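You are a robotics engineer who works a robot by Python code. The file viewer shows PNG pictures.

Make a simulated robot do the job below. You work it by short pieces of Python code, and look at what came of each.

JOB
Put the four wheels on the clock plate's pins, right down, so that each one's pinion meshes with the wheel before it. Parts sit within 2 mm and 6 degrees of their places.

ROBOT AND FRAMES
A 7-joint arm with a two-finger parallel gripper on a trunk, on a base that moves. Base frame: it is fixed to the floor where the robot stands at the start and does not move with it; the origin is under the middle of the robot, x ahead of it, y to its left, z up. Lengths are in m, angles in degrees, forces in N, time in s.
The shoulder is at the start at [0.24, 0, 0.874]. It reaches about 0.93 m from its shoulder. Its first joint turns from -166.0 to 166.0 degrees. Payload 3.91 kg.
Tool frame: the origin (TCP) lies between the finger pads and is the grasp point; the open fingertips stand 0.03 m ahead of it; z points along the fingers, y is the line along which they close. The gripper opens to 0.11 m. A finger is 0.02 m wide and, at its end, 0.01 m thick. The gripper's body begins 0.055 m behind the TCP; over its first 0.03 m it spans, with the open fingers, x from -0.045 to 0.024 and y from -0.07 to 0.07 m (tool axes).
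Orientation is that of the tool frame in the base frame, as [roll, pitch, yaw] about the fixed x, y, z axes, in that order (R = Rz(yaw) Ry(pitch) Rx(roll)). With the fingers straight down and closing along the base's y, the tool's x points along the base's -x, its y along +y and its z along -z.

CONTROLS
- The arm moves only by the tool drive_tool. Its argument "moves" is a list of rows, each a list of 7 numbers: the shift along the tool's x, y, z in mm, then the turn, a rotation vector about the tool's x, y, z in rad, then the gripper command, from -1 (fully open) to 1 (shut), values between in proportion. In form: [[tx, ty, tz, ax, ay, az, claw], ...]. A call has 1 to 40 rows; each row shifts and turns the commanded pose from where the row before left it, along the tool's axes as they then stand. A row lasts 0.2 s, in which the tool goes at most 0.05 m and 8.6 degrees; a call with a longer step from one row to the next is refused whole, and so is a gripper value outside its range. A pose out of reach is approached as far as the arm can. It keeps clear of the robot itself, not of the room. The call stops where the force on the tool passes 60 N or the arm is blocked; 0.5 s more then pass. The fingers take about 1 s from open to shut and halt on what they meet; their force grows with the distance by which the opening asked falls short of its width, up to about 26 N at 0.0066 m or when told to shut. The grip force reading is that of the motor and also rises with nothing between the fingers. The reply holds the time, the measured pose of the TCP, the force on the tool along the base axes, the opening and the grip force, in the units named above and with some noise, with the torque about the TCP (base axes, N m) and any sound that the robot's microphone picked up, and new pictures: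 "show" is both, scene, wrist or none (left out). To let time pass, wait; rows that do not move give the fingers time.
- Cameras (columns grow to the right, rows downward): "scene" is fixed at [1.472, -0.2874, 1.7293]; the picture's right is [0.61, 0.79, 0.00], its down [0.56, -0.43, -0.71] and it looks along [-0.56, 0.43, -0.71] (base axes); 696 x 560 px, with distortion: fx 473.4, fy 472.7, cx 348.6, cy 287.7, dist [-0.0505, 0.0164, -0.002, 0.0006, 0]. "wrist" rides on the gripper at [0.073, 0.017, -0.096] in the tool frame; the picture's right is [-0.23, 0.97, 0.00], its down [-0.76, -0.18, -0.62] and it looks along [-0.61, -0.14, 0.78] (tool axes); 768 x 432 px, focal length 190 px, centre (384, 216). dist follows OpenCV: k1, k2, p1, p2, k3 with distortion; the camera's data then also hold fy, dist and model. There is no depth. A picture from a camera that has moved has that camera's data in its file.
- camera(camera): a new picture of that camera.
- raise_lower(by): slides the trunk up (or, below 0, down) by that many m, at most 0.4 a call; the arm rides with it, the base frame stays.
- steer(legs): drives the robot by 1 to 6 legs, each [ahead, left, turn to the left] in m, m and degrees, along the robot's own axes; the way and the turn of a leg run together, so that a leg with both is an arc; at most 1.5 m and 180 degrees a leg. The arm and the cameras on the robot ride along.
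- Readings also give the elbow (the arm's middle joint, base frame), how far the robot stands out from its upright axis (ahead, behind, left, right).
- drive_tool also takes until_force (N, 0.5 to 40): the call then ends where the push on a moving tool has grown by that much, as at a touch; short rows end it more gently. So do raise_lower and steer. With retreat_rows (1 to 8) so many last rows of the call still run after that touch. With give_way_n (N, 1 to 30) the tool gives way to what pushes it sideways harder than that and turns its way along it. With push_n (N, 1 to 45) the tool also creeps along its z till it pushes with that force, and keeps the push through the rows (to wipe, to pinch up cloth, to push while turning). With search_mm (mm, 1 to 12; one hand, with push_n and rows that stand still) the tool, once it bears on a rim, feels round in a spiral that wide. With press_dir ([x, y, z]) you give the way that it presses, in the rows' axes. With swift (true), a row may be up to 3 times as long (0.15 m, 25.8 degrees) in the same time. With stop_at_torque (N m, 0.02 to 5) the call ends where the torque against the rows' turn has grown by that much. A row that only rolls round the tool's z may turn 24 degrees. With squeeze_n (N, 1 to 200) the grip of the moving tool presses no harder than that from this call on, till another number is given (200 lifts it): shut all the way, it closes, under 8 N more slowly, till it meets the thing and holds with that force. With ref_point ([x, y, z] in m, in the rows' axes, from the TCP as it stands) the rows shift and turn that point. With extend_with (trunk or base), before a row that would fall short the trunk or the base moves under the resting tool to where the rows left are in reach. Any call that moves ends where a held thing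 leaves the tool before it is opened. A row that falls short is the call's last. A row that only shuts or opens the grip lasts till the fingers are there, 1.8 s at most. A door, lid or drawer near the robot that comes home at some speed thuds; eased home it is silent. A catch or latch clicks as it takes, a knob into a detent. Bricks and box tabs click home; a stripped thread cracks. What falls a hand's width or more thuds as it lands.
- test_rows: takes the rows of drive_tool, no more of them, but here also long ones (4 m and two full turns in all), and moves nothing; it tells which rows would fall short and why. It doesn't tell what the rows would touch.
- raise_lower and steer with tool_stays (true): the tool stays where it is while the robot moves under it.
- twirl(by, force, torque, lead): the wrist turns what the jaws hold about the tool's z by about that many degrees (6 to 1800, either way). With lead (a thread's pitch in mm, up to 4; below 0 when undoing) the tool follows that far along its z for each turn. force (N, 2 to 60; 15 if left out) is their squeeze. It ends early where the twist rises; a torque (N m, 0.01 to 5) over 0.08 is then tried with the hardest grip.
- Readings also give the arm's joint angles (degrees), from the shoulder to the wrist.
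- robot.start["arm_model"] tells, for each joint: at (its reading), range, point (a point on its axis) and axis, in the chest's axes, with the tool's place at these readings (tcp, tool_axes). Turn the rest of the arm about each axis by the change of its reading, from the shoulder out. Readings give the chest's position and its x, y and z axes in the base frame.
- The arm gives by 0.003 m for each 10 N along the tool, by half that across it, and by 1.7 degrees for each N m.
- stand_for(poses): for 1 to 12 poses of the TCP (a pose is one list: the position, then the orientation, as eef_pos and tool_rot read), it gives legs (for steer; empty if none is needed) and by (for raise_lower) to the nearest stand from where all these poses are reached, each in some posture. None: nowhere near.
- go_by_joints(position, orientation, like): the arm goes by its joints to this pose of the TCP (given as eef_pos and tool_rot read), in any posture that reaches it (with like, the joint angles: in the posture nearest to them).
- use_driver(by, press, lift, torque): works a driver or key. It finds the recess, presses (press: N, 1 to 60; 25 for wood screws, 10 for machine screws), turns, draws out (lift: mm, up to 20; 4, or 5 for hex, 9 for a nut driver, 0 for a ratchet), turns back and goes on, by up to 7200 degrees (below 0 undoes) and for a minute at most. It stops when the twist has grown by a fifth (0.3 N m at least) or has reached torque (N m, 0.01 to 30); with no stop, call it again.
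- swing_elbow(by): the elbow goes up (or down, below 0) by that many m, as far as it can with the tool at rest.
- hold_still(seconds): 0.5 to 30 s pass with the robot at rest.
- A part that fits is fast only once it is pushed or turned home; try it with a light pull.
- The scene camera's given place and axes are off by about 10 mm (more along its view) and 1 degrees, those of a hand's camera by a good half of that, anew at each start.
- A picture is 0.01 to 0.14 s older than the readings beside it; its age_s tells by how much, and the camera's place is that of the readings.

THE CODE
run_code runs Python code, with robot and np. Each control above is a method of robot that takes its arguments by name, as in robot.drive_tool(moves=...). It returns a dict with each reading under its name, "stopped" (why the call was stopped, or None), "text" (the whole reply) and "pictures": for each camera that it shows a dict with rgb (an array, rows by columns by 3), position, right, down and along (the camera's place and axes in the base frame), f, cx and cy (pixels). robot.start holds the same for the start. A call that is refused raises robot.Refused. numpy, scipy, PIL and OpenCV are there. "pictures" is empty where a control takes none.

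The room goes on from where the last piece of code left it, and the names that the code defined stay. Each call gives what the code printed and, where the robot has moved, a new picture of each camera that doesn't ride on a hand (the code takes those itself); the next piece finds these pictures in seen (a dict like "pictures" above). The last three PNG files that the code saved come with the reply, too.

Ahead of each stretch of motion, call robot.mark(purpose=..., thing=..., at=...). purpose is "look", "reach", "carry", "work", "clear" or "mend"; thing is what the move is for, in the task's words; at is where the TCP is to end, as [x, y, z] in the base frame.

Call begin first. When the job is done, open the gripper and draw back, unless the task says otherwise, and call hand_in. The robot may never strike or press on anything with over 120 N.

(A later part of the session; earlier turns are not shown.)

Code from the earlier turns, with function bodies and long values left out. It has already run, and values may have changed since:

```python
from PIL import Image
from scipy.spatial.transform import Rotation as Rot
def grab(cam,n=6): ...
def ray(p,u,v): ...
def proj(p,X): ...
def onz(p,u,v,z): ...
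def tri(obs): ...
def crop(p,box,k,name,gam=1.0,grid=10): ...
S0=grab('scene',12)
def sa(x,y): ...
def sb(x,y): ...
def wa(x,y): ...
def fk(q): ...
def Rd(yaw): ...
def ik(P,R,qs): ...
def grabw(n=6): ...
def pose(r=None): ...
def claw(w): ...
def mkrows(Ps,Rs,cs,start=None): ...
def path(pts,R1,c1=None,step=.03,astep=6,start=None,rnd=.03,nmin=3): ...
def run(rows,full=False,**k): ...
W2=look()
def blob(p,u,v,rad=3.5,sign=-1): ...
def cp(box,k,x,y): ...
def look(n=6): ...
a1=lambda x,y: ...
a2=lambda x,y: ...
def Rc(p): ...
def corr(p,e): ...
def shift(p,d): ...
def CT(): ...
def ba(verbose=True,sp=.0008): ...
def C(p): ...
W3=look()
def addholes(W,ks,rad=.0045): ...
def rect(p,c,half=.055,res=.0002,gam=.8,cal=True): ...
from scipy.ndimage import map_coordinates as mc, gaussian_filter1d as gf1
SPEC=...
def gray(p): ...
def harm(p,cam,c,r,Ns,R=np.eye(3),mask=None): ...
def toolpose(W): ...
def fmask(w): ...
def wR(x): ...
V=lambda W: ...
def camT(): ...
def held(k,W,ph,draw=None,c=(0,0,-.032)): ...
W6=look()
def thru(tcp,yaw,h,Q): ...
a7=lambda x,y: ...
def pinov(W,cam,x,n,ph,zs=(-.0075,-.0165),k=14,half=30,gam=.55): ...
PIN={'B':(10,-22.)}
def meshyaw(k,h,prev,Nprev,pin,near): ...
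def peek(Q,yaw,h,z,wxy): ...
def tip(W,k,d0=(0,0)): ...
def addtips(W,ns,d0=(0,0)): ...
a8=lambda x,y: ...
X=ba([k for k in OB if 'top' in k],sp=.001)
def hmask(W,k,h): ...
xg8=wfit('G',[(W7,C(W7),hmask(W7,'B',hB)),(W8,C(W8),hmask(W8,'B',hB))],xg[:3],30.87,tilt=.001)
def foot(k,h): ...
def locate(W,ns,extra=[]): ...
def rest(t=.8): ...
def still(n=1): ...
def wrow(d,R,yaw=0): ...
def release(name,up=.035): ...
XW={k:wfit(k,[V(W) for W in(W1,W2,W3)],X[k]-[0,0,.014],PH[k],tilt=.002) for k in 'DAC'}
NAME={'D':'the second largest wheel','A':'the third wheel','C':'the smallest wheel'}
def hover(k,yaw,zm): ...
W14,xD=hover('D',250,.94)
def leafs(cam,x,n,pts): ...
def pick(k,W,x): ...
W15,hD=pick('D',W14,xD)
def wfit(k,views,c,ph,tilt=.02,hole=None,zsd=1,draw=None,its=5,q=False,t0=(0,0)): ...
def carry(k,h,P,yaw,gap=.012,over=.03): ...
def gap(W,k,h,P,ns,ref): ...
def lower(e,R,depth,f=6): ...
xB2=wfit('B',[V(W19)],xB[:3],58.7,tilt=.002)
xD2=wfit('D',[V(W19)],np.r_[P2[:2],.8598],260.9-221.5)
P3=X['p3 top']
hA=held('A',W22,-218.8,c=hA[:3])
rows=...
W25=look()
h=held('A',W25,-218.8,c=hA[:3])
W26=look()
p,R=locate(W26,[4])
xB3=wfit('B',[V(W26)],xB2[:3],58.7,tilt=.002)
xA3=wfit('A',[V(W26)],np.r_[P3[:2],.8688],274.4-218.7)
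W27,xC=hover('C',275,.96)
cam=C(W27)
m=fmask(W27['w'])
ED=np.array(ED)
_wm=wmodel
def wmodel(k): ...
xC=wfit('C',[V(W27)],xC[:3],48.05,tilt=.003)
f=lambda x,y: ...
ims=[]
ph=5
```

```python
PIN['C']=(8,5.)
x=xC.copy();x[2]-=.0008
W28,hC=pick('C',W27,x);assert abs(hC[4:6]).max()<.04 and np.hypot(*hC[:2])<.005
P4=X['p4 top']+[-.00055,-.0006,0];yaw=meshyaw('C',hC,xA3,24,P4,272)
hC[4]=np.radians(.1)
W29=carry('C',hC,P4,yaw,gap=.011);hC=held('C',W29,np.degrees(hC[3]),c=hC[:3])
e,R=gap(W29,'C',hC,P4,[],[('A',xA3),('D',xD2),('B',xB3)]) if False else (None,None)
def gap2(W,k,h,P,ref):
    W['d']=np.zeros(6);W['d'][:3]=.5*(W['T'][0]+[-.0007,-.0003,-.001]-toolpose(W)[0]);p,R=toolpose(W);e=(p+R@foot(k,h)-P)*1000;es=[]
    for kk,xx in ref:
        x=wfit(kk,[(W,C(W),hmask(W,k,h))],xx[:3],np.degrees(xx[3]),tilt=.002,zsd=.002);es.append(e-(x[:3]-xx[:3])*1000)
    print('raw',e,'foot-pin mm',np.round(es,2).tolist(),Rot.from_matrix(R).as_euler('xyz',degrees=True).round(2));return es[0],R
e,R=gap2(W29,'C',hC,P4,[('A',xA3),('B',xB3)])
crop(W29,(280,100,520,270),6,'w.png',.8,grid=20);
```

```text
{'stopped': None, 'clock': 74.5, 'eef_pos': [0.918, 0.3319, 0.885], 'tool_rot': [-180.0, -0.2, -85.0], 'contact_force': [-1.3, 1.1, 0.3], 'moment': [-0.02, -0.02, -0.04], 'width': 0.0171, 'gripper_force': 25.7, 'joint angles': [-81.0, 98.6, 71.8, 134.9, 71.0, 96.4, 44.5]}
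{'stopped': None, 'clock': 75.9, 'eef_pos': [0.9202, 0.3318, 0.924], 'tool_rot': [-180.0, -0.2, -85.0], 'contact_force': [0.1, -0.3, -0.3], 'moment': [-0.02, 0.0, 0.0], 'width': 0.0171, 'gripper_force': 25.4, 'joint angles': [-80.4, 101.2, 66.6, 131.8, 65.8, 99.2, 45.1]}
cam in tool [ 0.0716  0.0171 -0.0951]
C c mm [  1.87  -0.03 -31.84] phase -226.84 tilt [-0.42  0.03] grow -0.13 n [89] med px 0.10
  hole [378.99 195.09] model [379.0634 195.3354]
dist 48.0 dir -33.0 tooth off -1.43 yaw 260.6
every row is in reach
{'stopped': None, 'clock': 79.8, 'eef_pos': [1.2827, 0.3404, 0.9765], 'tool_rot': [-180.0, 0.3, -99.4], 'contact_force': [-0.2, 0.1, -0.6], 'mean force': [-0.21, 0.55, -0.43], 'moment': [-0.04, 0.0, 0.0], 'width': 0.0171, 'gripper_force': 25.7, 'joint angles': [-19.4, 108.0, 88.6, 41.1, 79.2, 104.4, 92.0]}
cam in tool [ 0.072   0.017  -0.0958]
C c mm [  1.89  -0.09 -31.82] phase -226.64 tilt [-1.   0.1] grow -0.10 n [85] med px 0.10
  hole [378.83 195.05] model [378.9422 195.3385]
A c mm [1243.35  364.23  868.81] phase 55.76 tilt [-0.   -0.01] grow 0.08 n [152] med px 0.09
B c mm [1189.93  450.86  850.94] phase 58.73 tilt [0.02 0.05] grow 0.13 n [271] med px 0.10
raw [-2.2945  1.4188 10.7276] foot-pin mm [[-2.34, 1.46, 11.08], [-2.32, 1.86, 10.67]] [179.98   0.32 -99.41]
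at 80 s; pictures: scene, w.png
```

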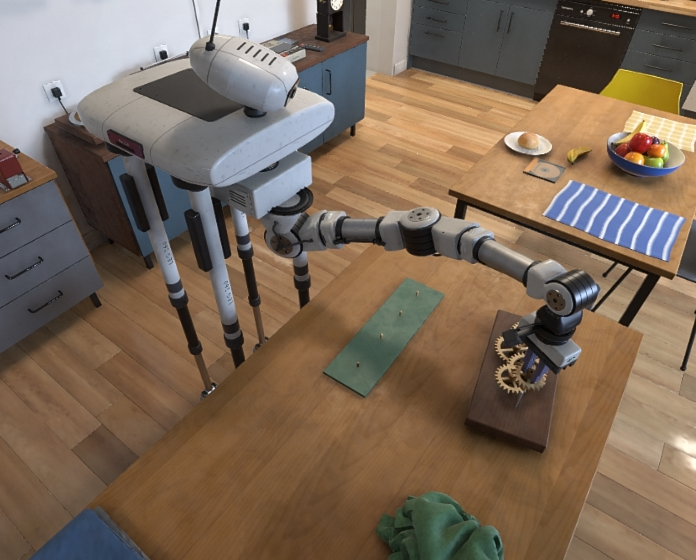

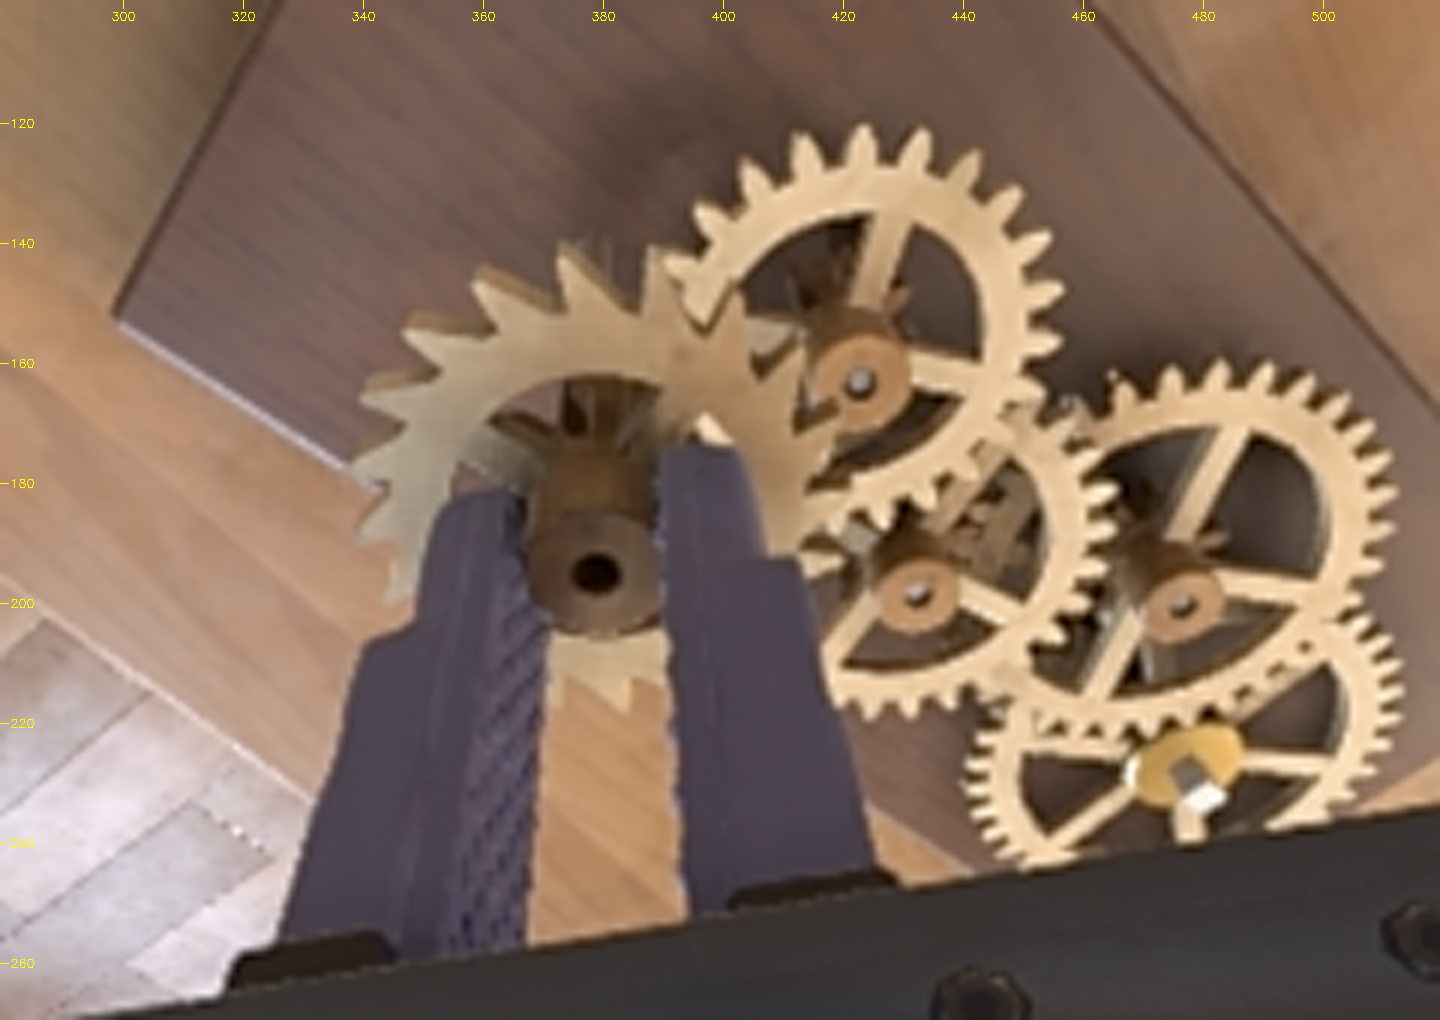

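```python
hC[4]=0.;hC[1]=.00005
e,R=gap2(W29,'C',hC,P4,[('A',xA3),('B',xB3)])
run([wrow(np.r_[-e[:2],-(e[2]-4.5)]*f_,R) for f_ in(.3,.4,.3)]+still(2));W30=look()
e,R=gap2(W30,'C',hC,P4,[('A',xA3),('B',xB3)])
```

```text
A c mm [1243.35  364.25  868.79] phase 55.76 tilt [ 0.   -0.02] grow 0.09 n [153] med px 0.09
B c mm [1189.93  450.86  850.94] phase 58.73 tilt [0.02 0.05] grow 0.13 n [271] med px 0.10
raw [-1.3758  1.2666 10.7204] foot-pin mm [[-1.41, 1.3, 11.1], [-1.4, 1.71, 10.66]] [179.98   0.32 -99.41]
{'stopped': None, 'clock': 80.9, 'eef_pos': [1.2842, 0.3402, 0.9709], 'tool_rot': [-180.0, 0.3, -99.4], 'contact_force': [0.1, 0.1, 0.2], 'mean force': [-0.07, 0.18, 0.09], 'moment': [-0.02, 0.01, 0.03], 'width': 0.0171, 'gripper_force': 26.2, 'joint angles': [-19.2, 107.6, 88.7, 41.2, 79.4, 104.0, 91.8]}
cam in tool [ 0.0736  0.0168 -0.0959]
A c mm [1243.12  364.01  867.88] phase 55.69 tilt [-0.01 -0.01] grow 0.09 n [157] med px 0.09
B c mm [1189.83  450.71  849.8 ] phase 58.64 tilt [-0.    0.01] grow 0.12 n [277] med px 0.09
raw [ 0.1753 -0.0274  5.1092] foot-pin mm [[0.36, 0.24, 6.39], [0.24, 0.57, 6.19]] [-179.96    0.2   -99.44]
at 81 s; pictures: scene
```

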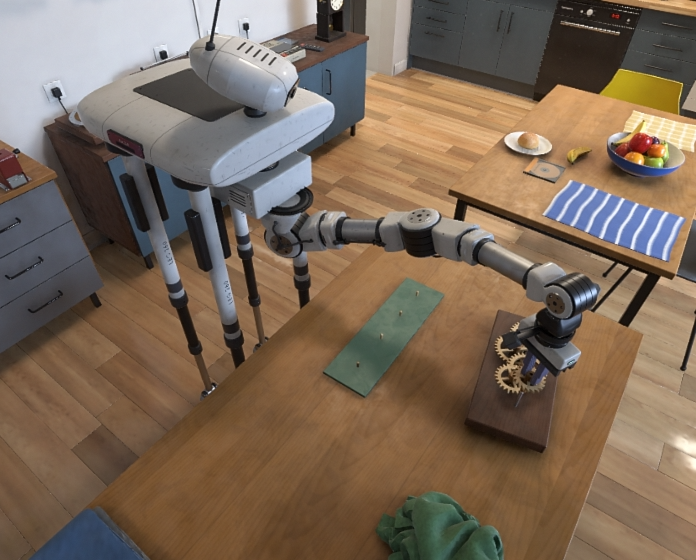

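```python
ds=[2,1.5,1.5,1.5,1.5,2]+[3.5]*11+[2,2,2,2,1.5,1.5,1.5,1.5]
rows=[wrow([-.3,-.3,-2],R)]+[wrow([0,0,-d],R) for d in ds];print(2+sum(ds),e[2]+(P4[2]-.8323)*1000)
run(rows,until_force=6);rest(.5);W31=look();h=held('C',W31,-226.7,c=hC[:3]);e,R=gap2(W31,'C',h,np.r_[P4[:2],.8323],[('A',xA3),('B',xB3)])
crop(W31,(280,100,520,270),6,'w.png',.8,grid=20);
```

```text
64.5 61.94695718181609
{'stopped': "stopped in row 26: the force on the tool changed by as much as was asked; the commanded pose now lies on the row's line, as far along as the tool got", 'clock': 86.8, 'eef_pos': [1.2835, 0.3384, 0.9113], 'tool_rot': [-180.0, 0.4, -99.4], 'contact_force': [-0.2, 1.3, 3.1], 'moment': [0.07, -0.01, 0.0], 'width': 0.0171, 'gripper_force': 25.6, 'joint angles': [-23.1, 103.2, 89.7, 49.7, 80.4, 98.7, 87.9]}
[1.2835, 0.3384, 0.9113] [-180.0, 0.3, -99.5] [-0.4, 2.1, 3.3] [-23.1, 103.2, 89.7, 49.8, 80.4, 98.7, 87.8]
cam in tool [ 0.0723  0.0169 -0.0946]
C c mm [  1.82  -0.03 -31.78] phase -226.81 tilt [-0.5   0.23] grow -0.07 n [91] med px 0.09
  hole [378.68 195.33] model [379.0421 195.3935]
A c mm [1242.78  363.46  868.82] phase 55.69 tilt [-0.01  0.05] grow -0.04 n [134] med px 0.10
B c mm [1189.61  449.74  851.26] phase 58.69 tilt [0.02 0.03] grow 0.01 n [145] med px 0.10
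raw [-0.9987 -0.5313  0.5387] foot-pin mm [[-0.47, 0.28, 0.88], [-0.7, 1.03, 0.17]] [-180.      0.35  -99.43]
at 87 s; pictures: scene, w.png
```

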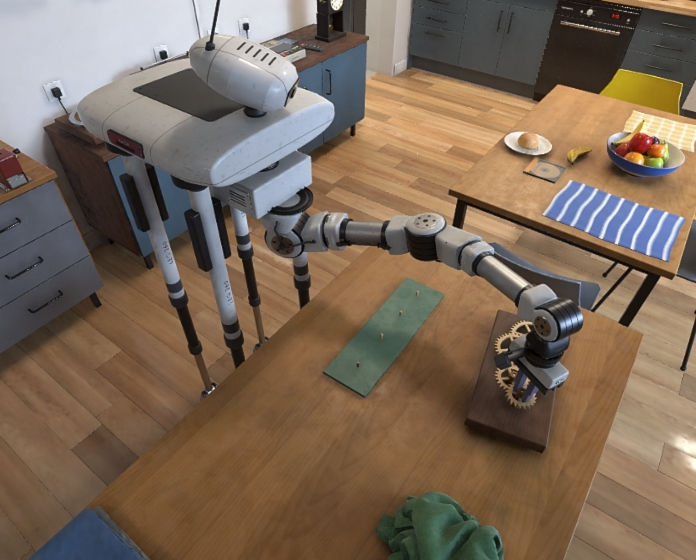

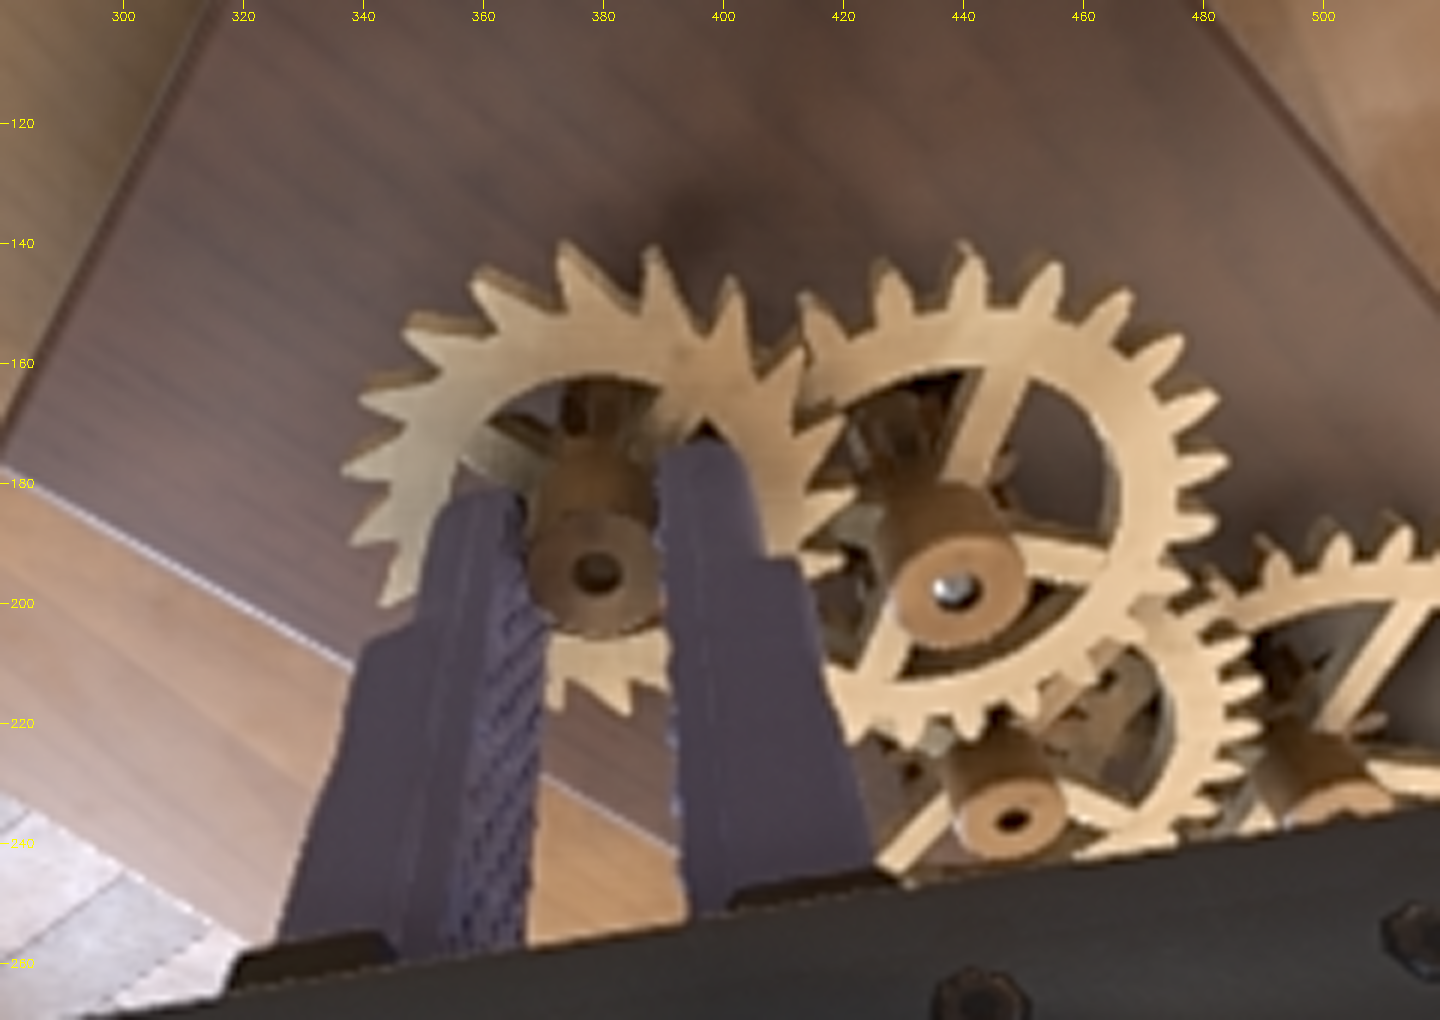

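```python
release(NAME['C'],up=.05); W32=look();W32['d']=np.zeros(6)
REF={'G':xg8,'B':xB3,'D':xD2,'A':xA3,'C':np.r_[P4[:2],.8781,np.radians(260.6-226.8)]}
x=wfit('B',[V(W32)],xB3[:3],58.7,tilt=.002,its=7,q=True);W32['d'][:3]=xB3[:3]-x[:3]
FIN={k:wfit(k,[V(W32)],v[:3],np.degrees(v[3]),its=6) for k,v in REF.items()}
print('steps mm',np.diff([FIN[k][2] for k in 'GBDAC'])*1000,'spacing mm',np.linalg.norm(np.diff([FIN[k][:2] for k in 'GBDAC'],axis=0),axis=1)*1000)
crop(W32,(310,100,540,260),7,'w.png',.7,grid=20);
```

```text
{'stopped': None, 'clock': 89.2, 'eef_pos': [1.2831, 0.3385, 0.9594], 'tool_rot': [-180.0, 0.3, -99.5], 'contact_force': [0.1, -0.6, 0.0], 'moment': [-0.02, 0.0, -0.03], 'width': 0.036, 'gripper_force': 0.0, 'joint angles': [-20.6, 106.8, 88.6, 44.1, 79.4, 102.9, 90.4]}
cam in tool [ 0.0739  0.018  -0.0954]
G c mm [1189.71  519.36  842.85] phase 31.66 tilt [-0.4   0.84] grow 0.17 n [101] med px 0.17
B c mm [1189.9   451.31  850.88] phase 58.66 tilt [ 0.01 -0.01] grow 0.10 n [248] med px 0.10
D c mm [1243.75  418.91  859.99] phase 39.46 tilt [0.26 0.25] grow 0.10 n [103] med px 0.10
A c mm [1243.06  364.61  868.8 ] phase 55.52 tilt [ 0.16 -0.34] grow 0.02 n [132] med px 0.10
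C c mm [1283.19  338.86  877.71] phase 33.49 tilt [0.18 0.2 ] grow 0.07 n [188] med px 0.05
steps mm [8.03   9.1085 8.8029 8.9186] spacing mm [68.0582 62.8397 54.3048 47.6851]
at 89 s; pictures: scene, w.png
```

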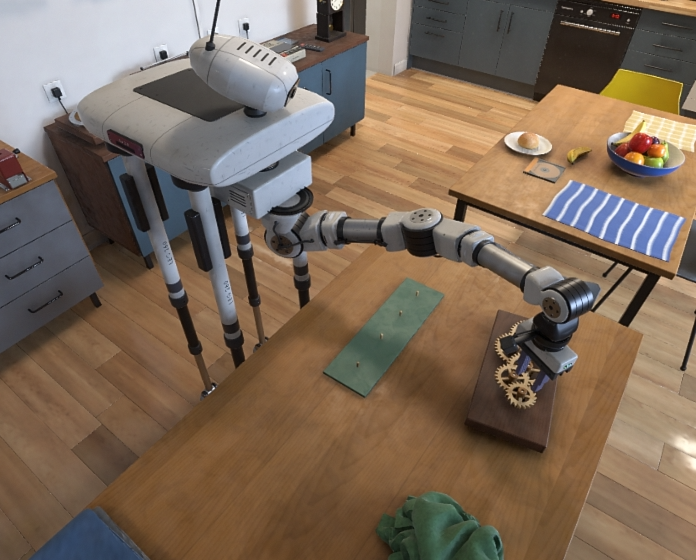

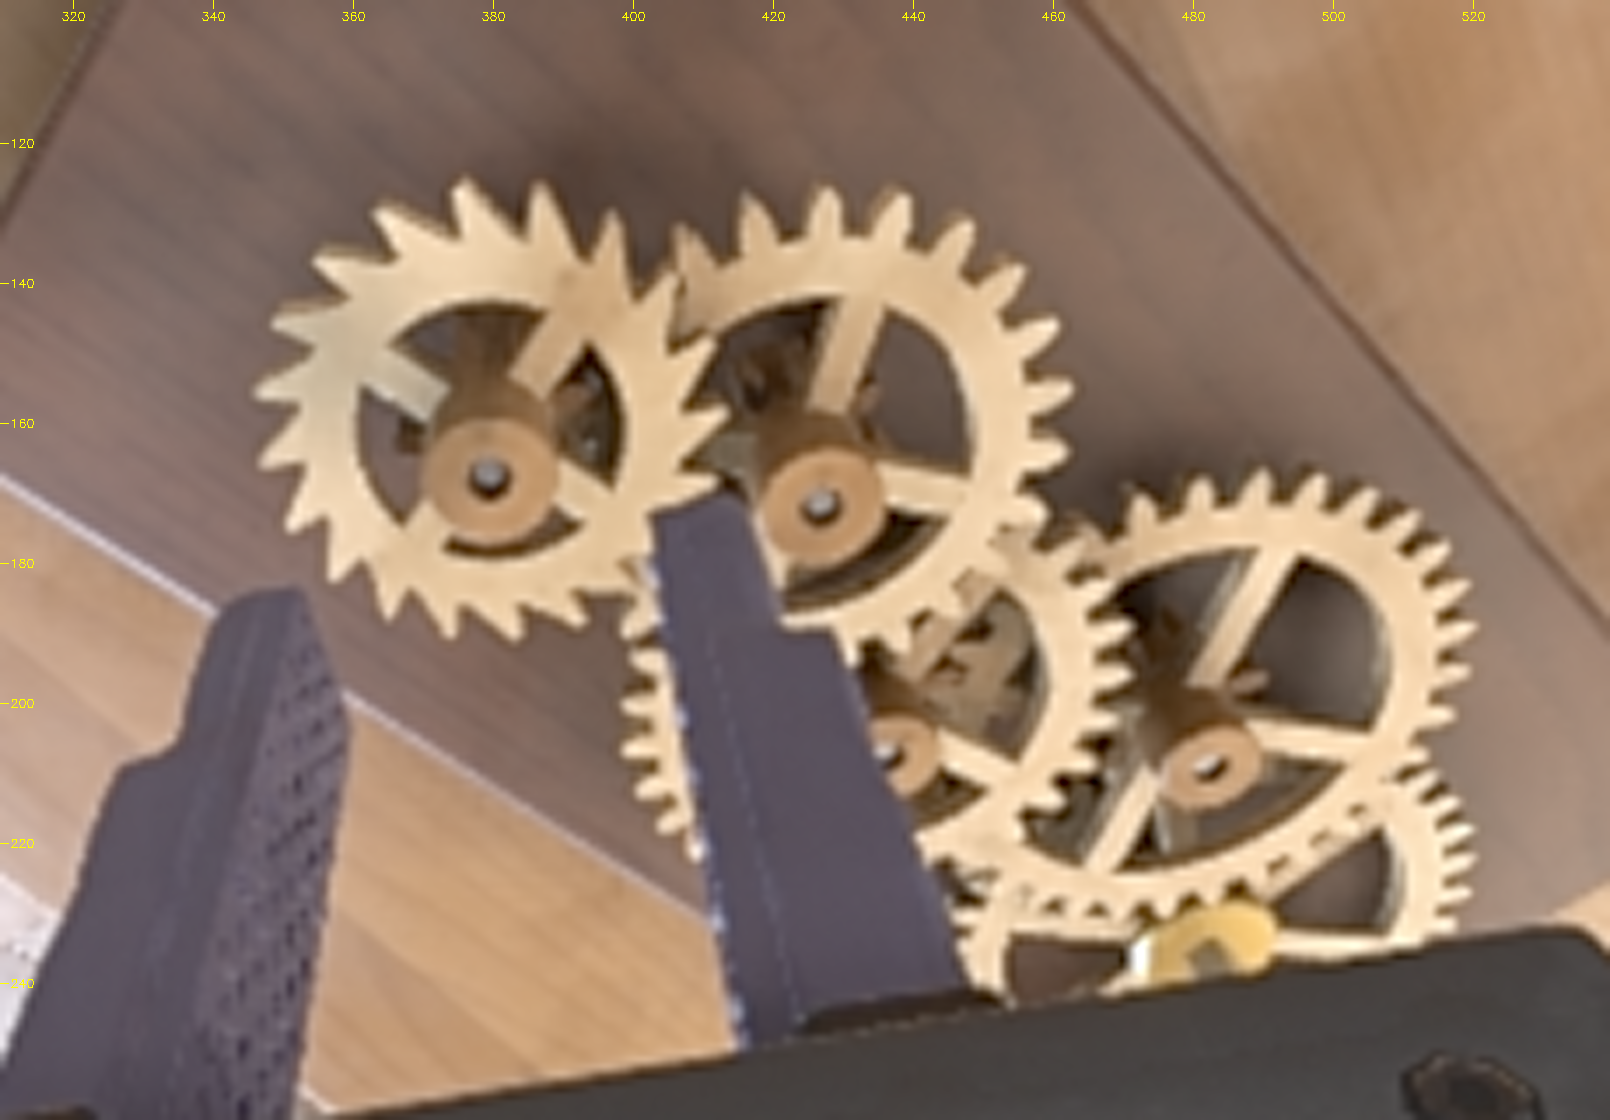

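```python
tg=[1.12,.29,1.05]
robot.mark(purpose='clear',thing='the clock plate',at=tg)
rows=path([[1.255,.33,1.02],tg],Rd(250),-1.,rnd=.04);rows+=[[0,0,0,0,0,0,-1.]]
t=robot.test_rows(moves=rows)['text'];print(t);assert 'every row' in t
run(rows);W33=look();S2=grab('scene')
crop(W33,(240,130,480,290),6,'w.png',.8,grid=20)
Image.fromarray(np.hstack([crop(S,(310,260,580,465),3,None,.8,20) for S in(S0,S2)])).save('a.png')
```

```text
every row is in reach
{'stopped': None, 'clock': 91.6, 'eef_pos': [1.1204, 0.291, 1.0511], 'tool_rot': [-180.0, -0.1, -109.7], 'contact_force': [0.1, -0.2, -0.7], 'moment': [0.0, -0.02, 0.0], 'width': 0.108, 'gripper_force': 0.0, 'joint angles': [-45.2, 114.7, 72.2, 86.3, 65.2, 107.8, 76.5]}
cam in tool [ 0.0735  0.017  -0.0964]
at 92 s; pictures: scene, w.png, a.png
```

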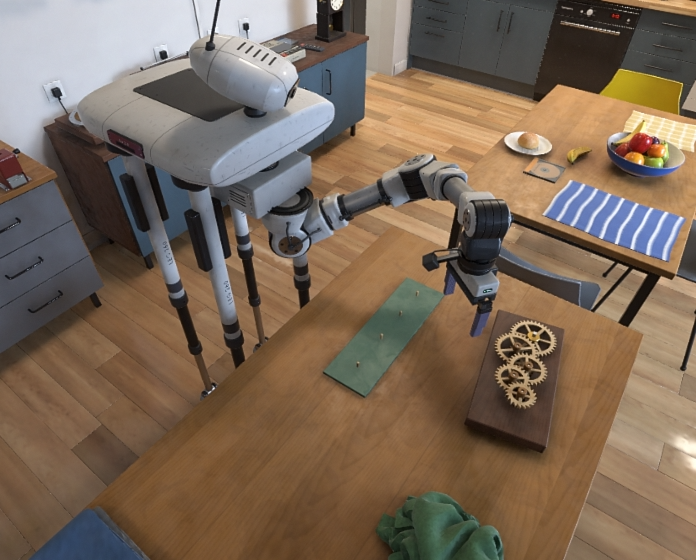

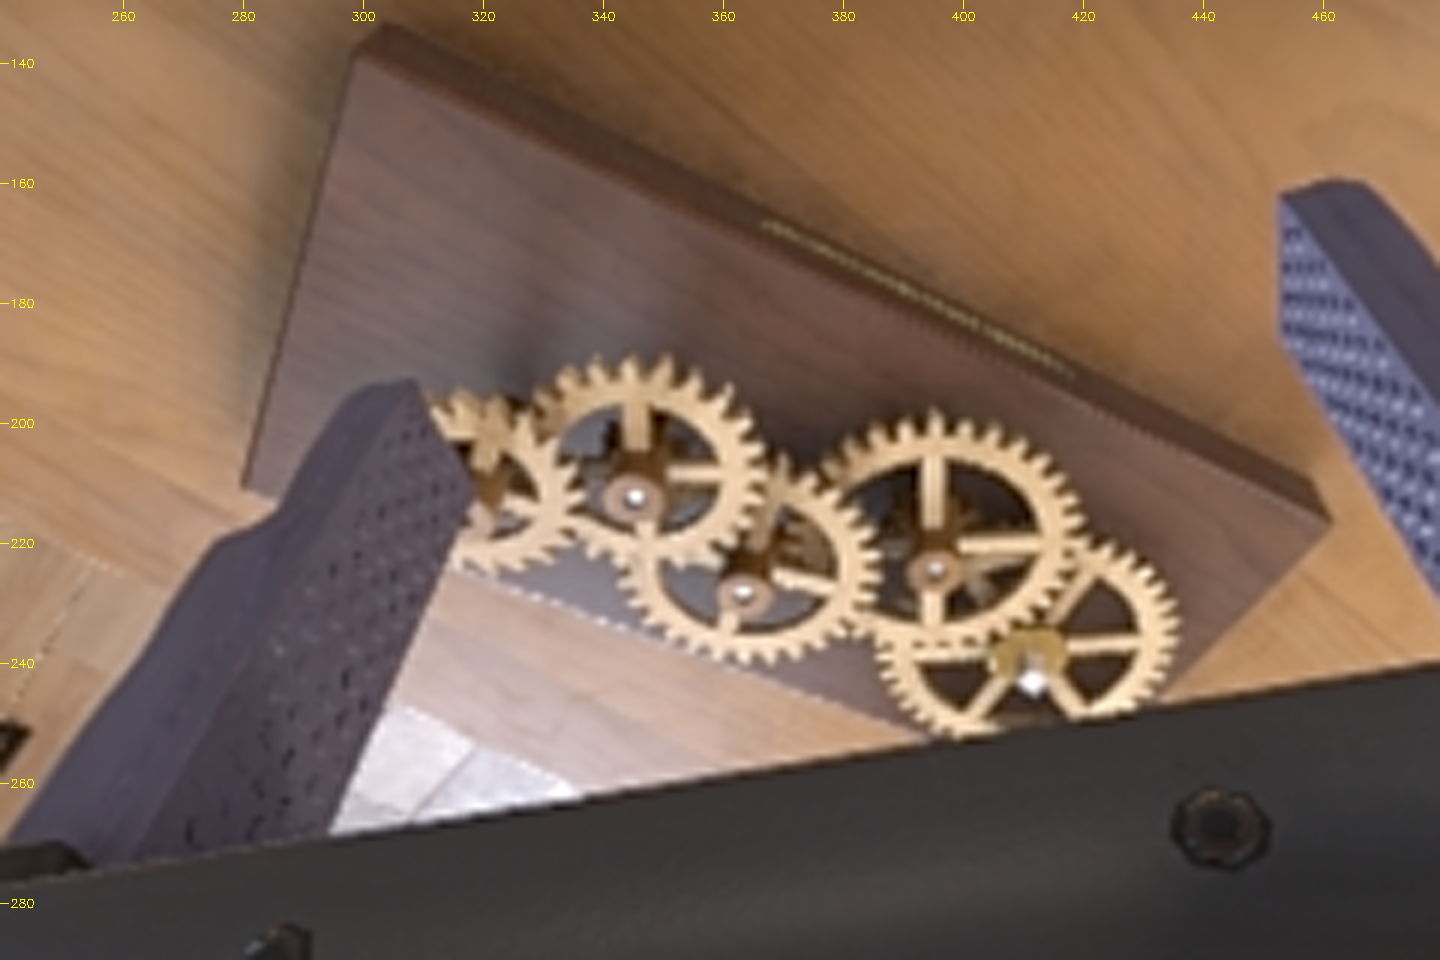

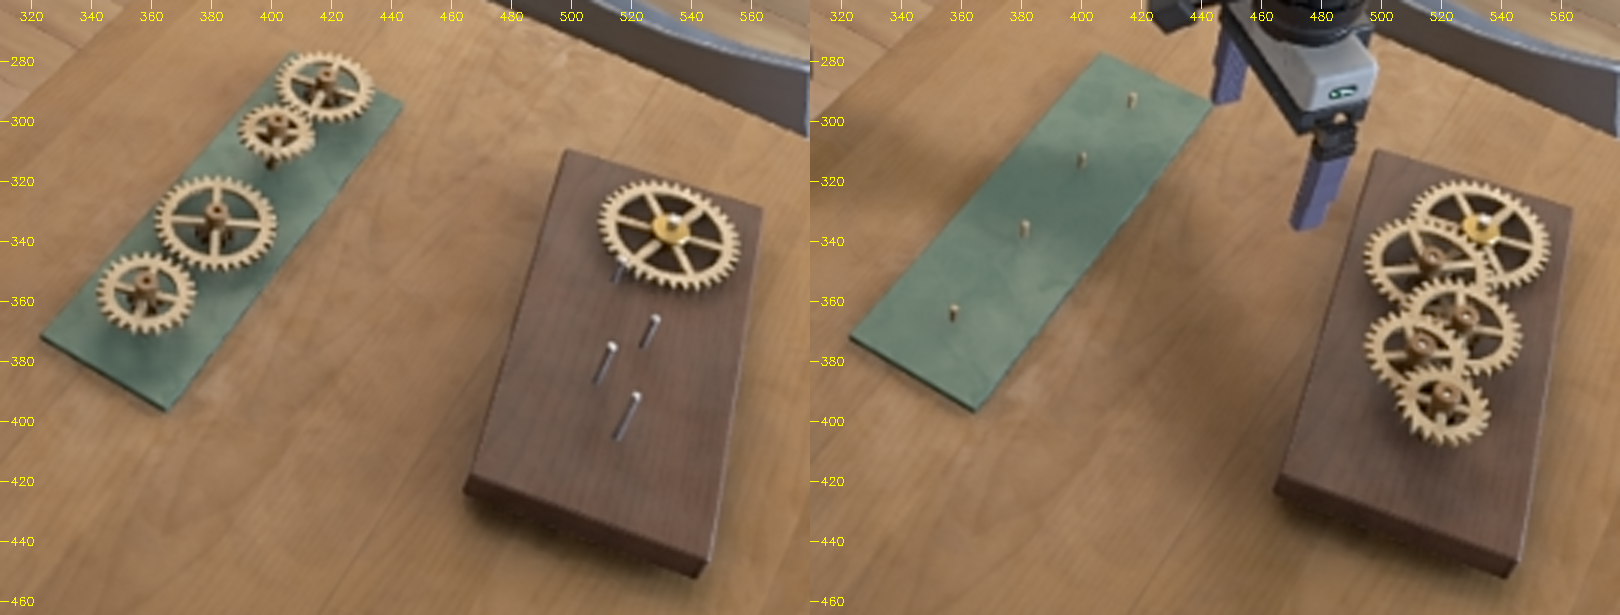

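Request:
hand_in()

```text
Handed in.
```

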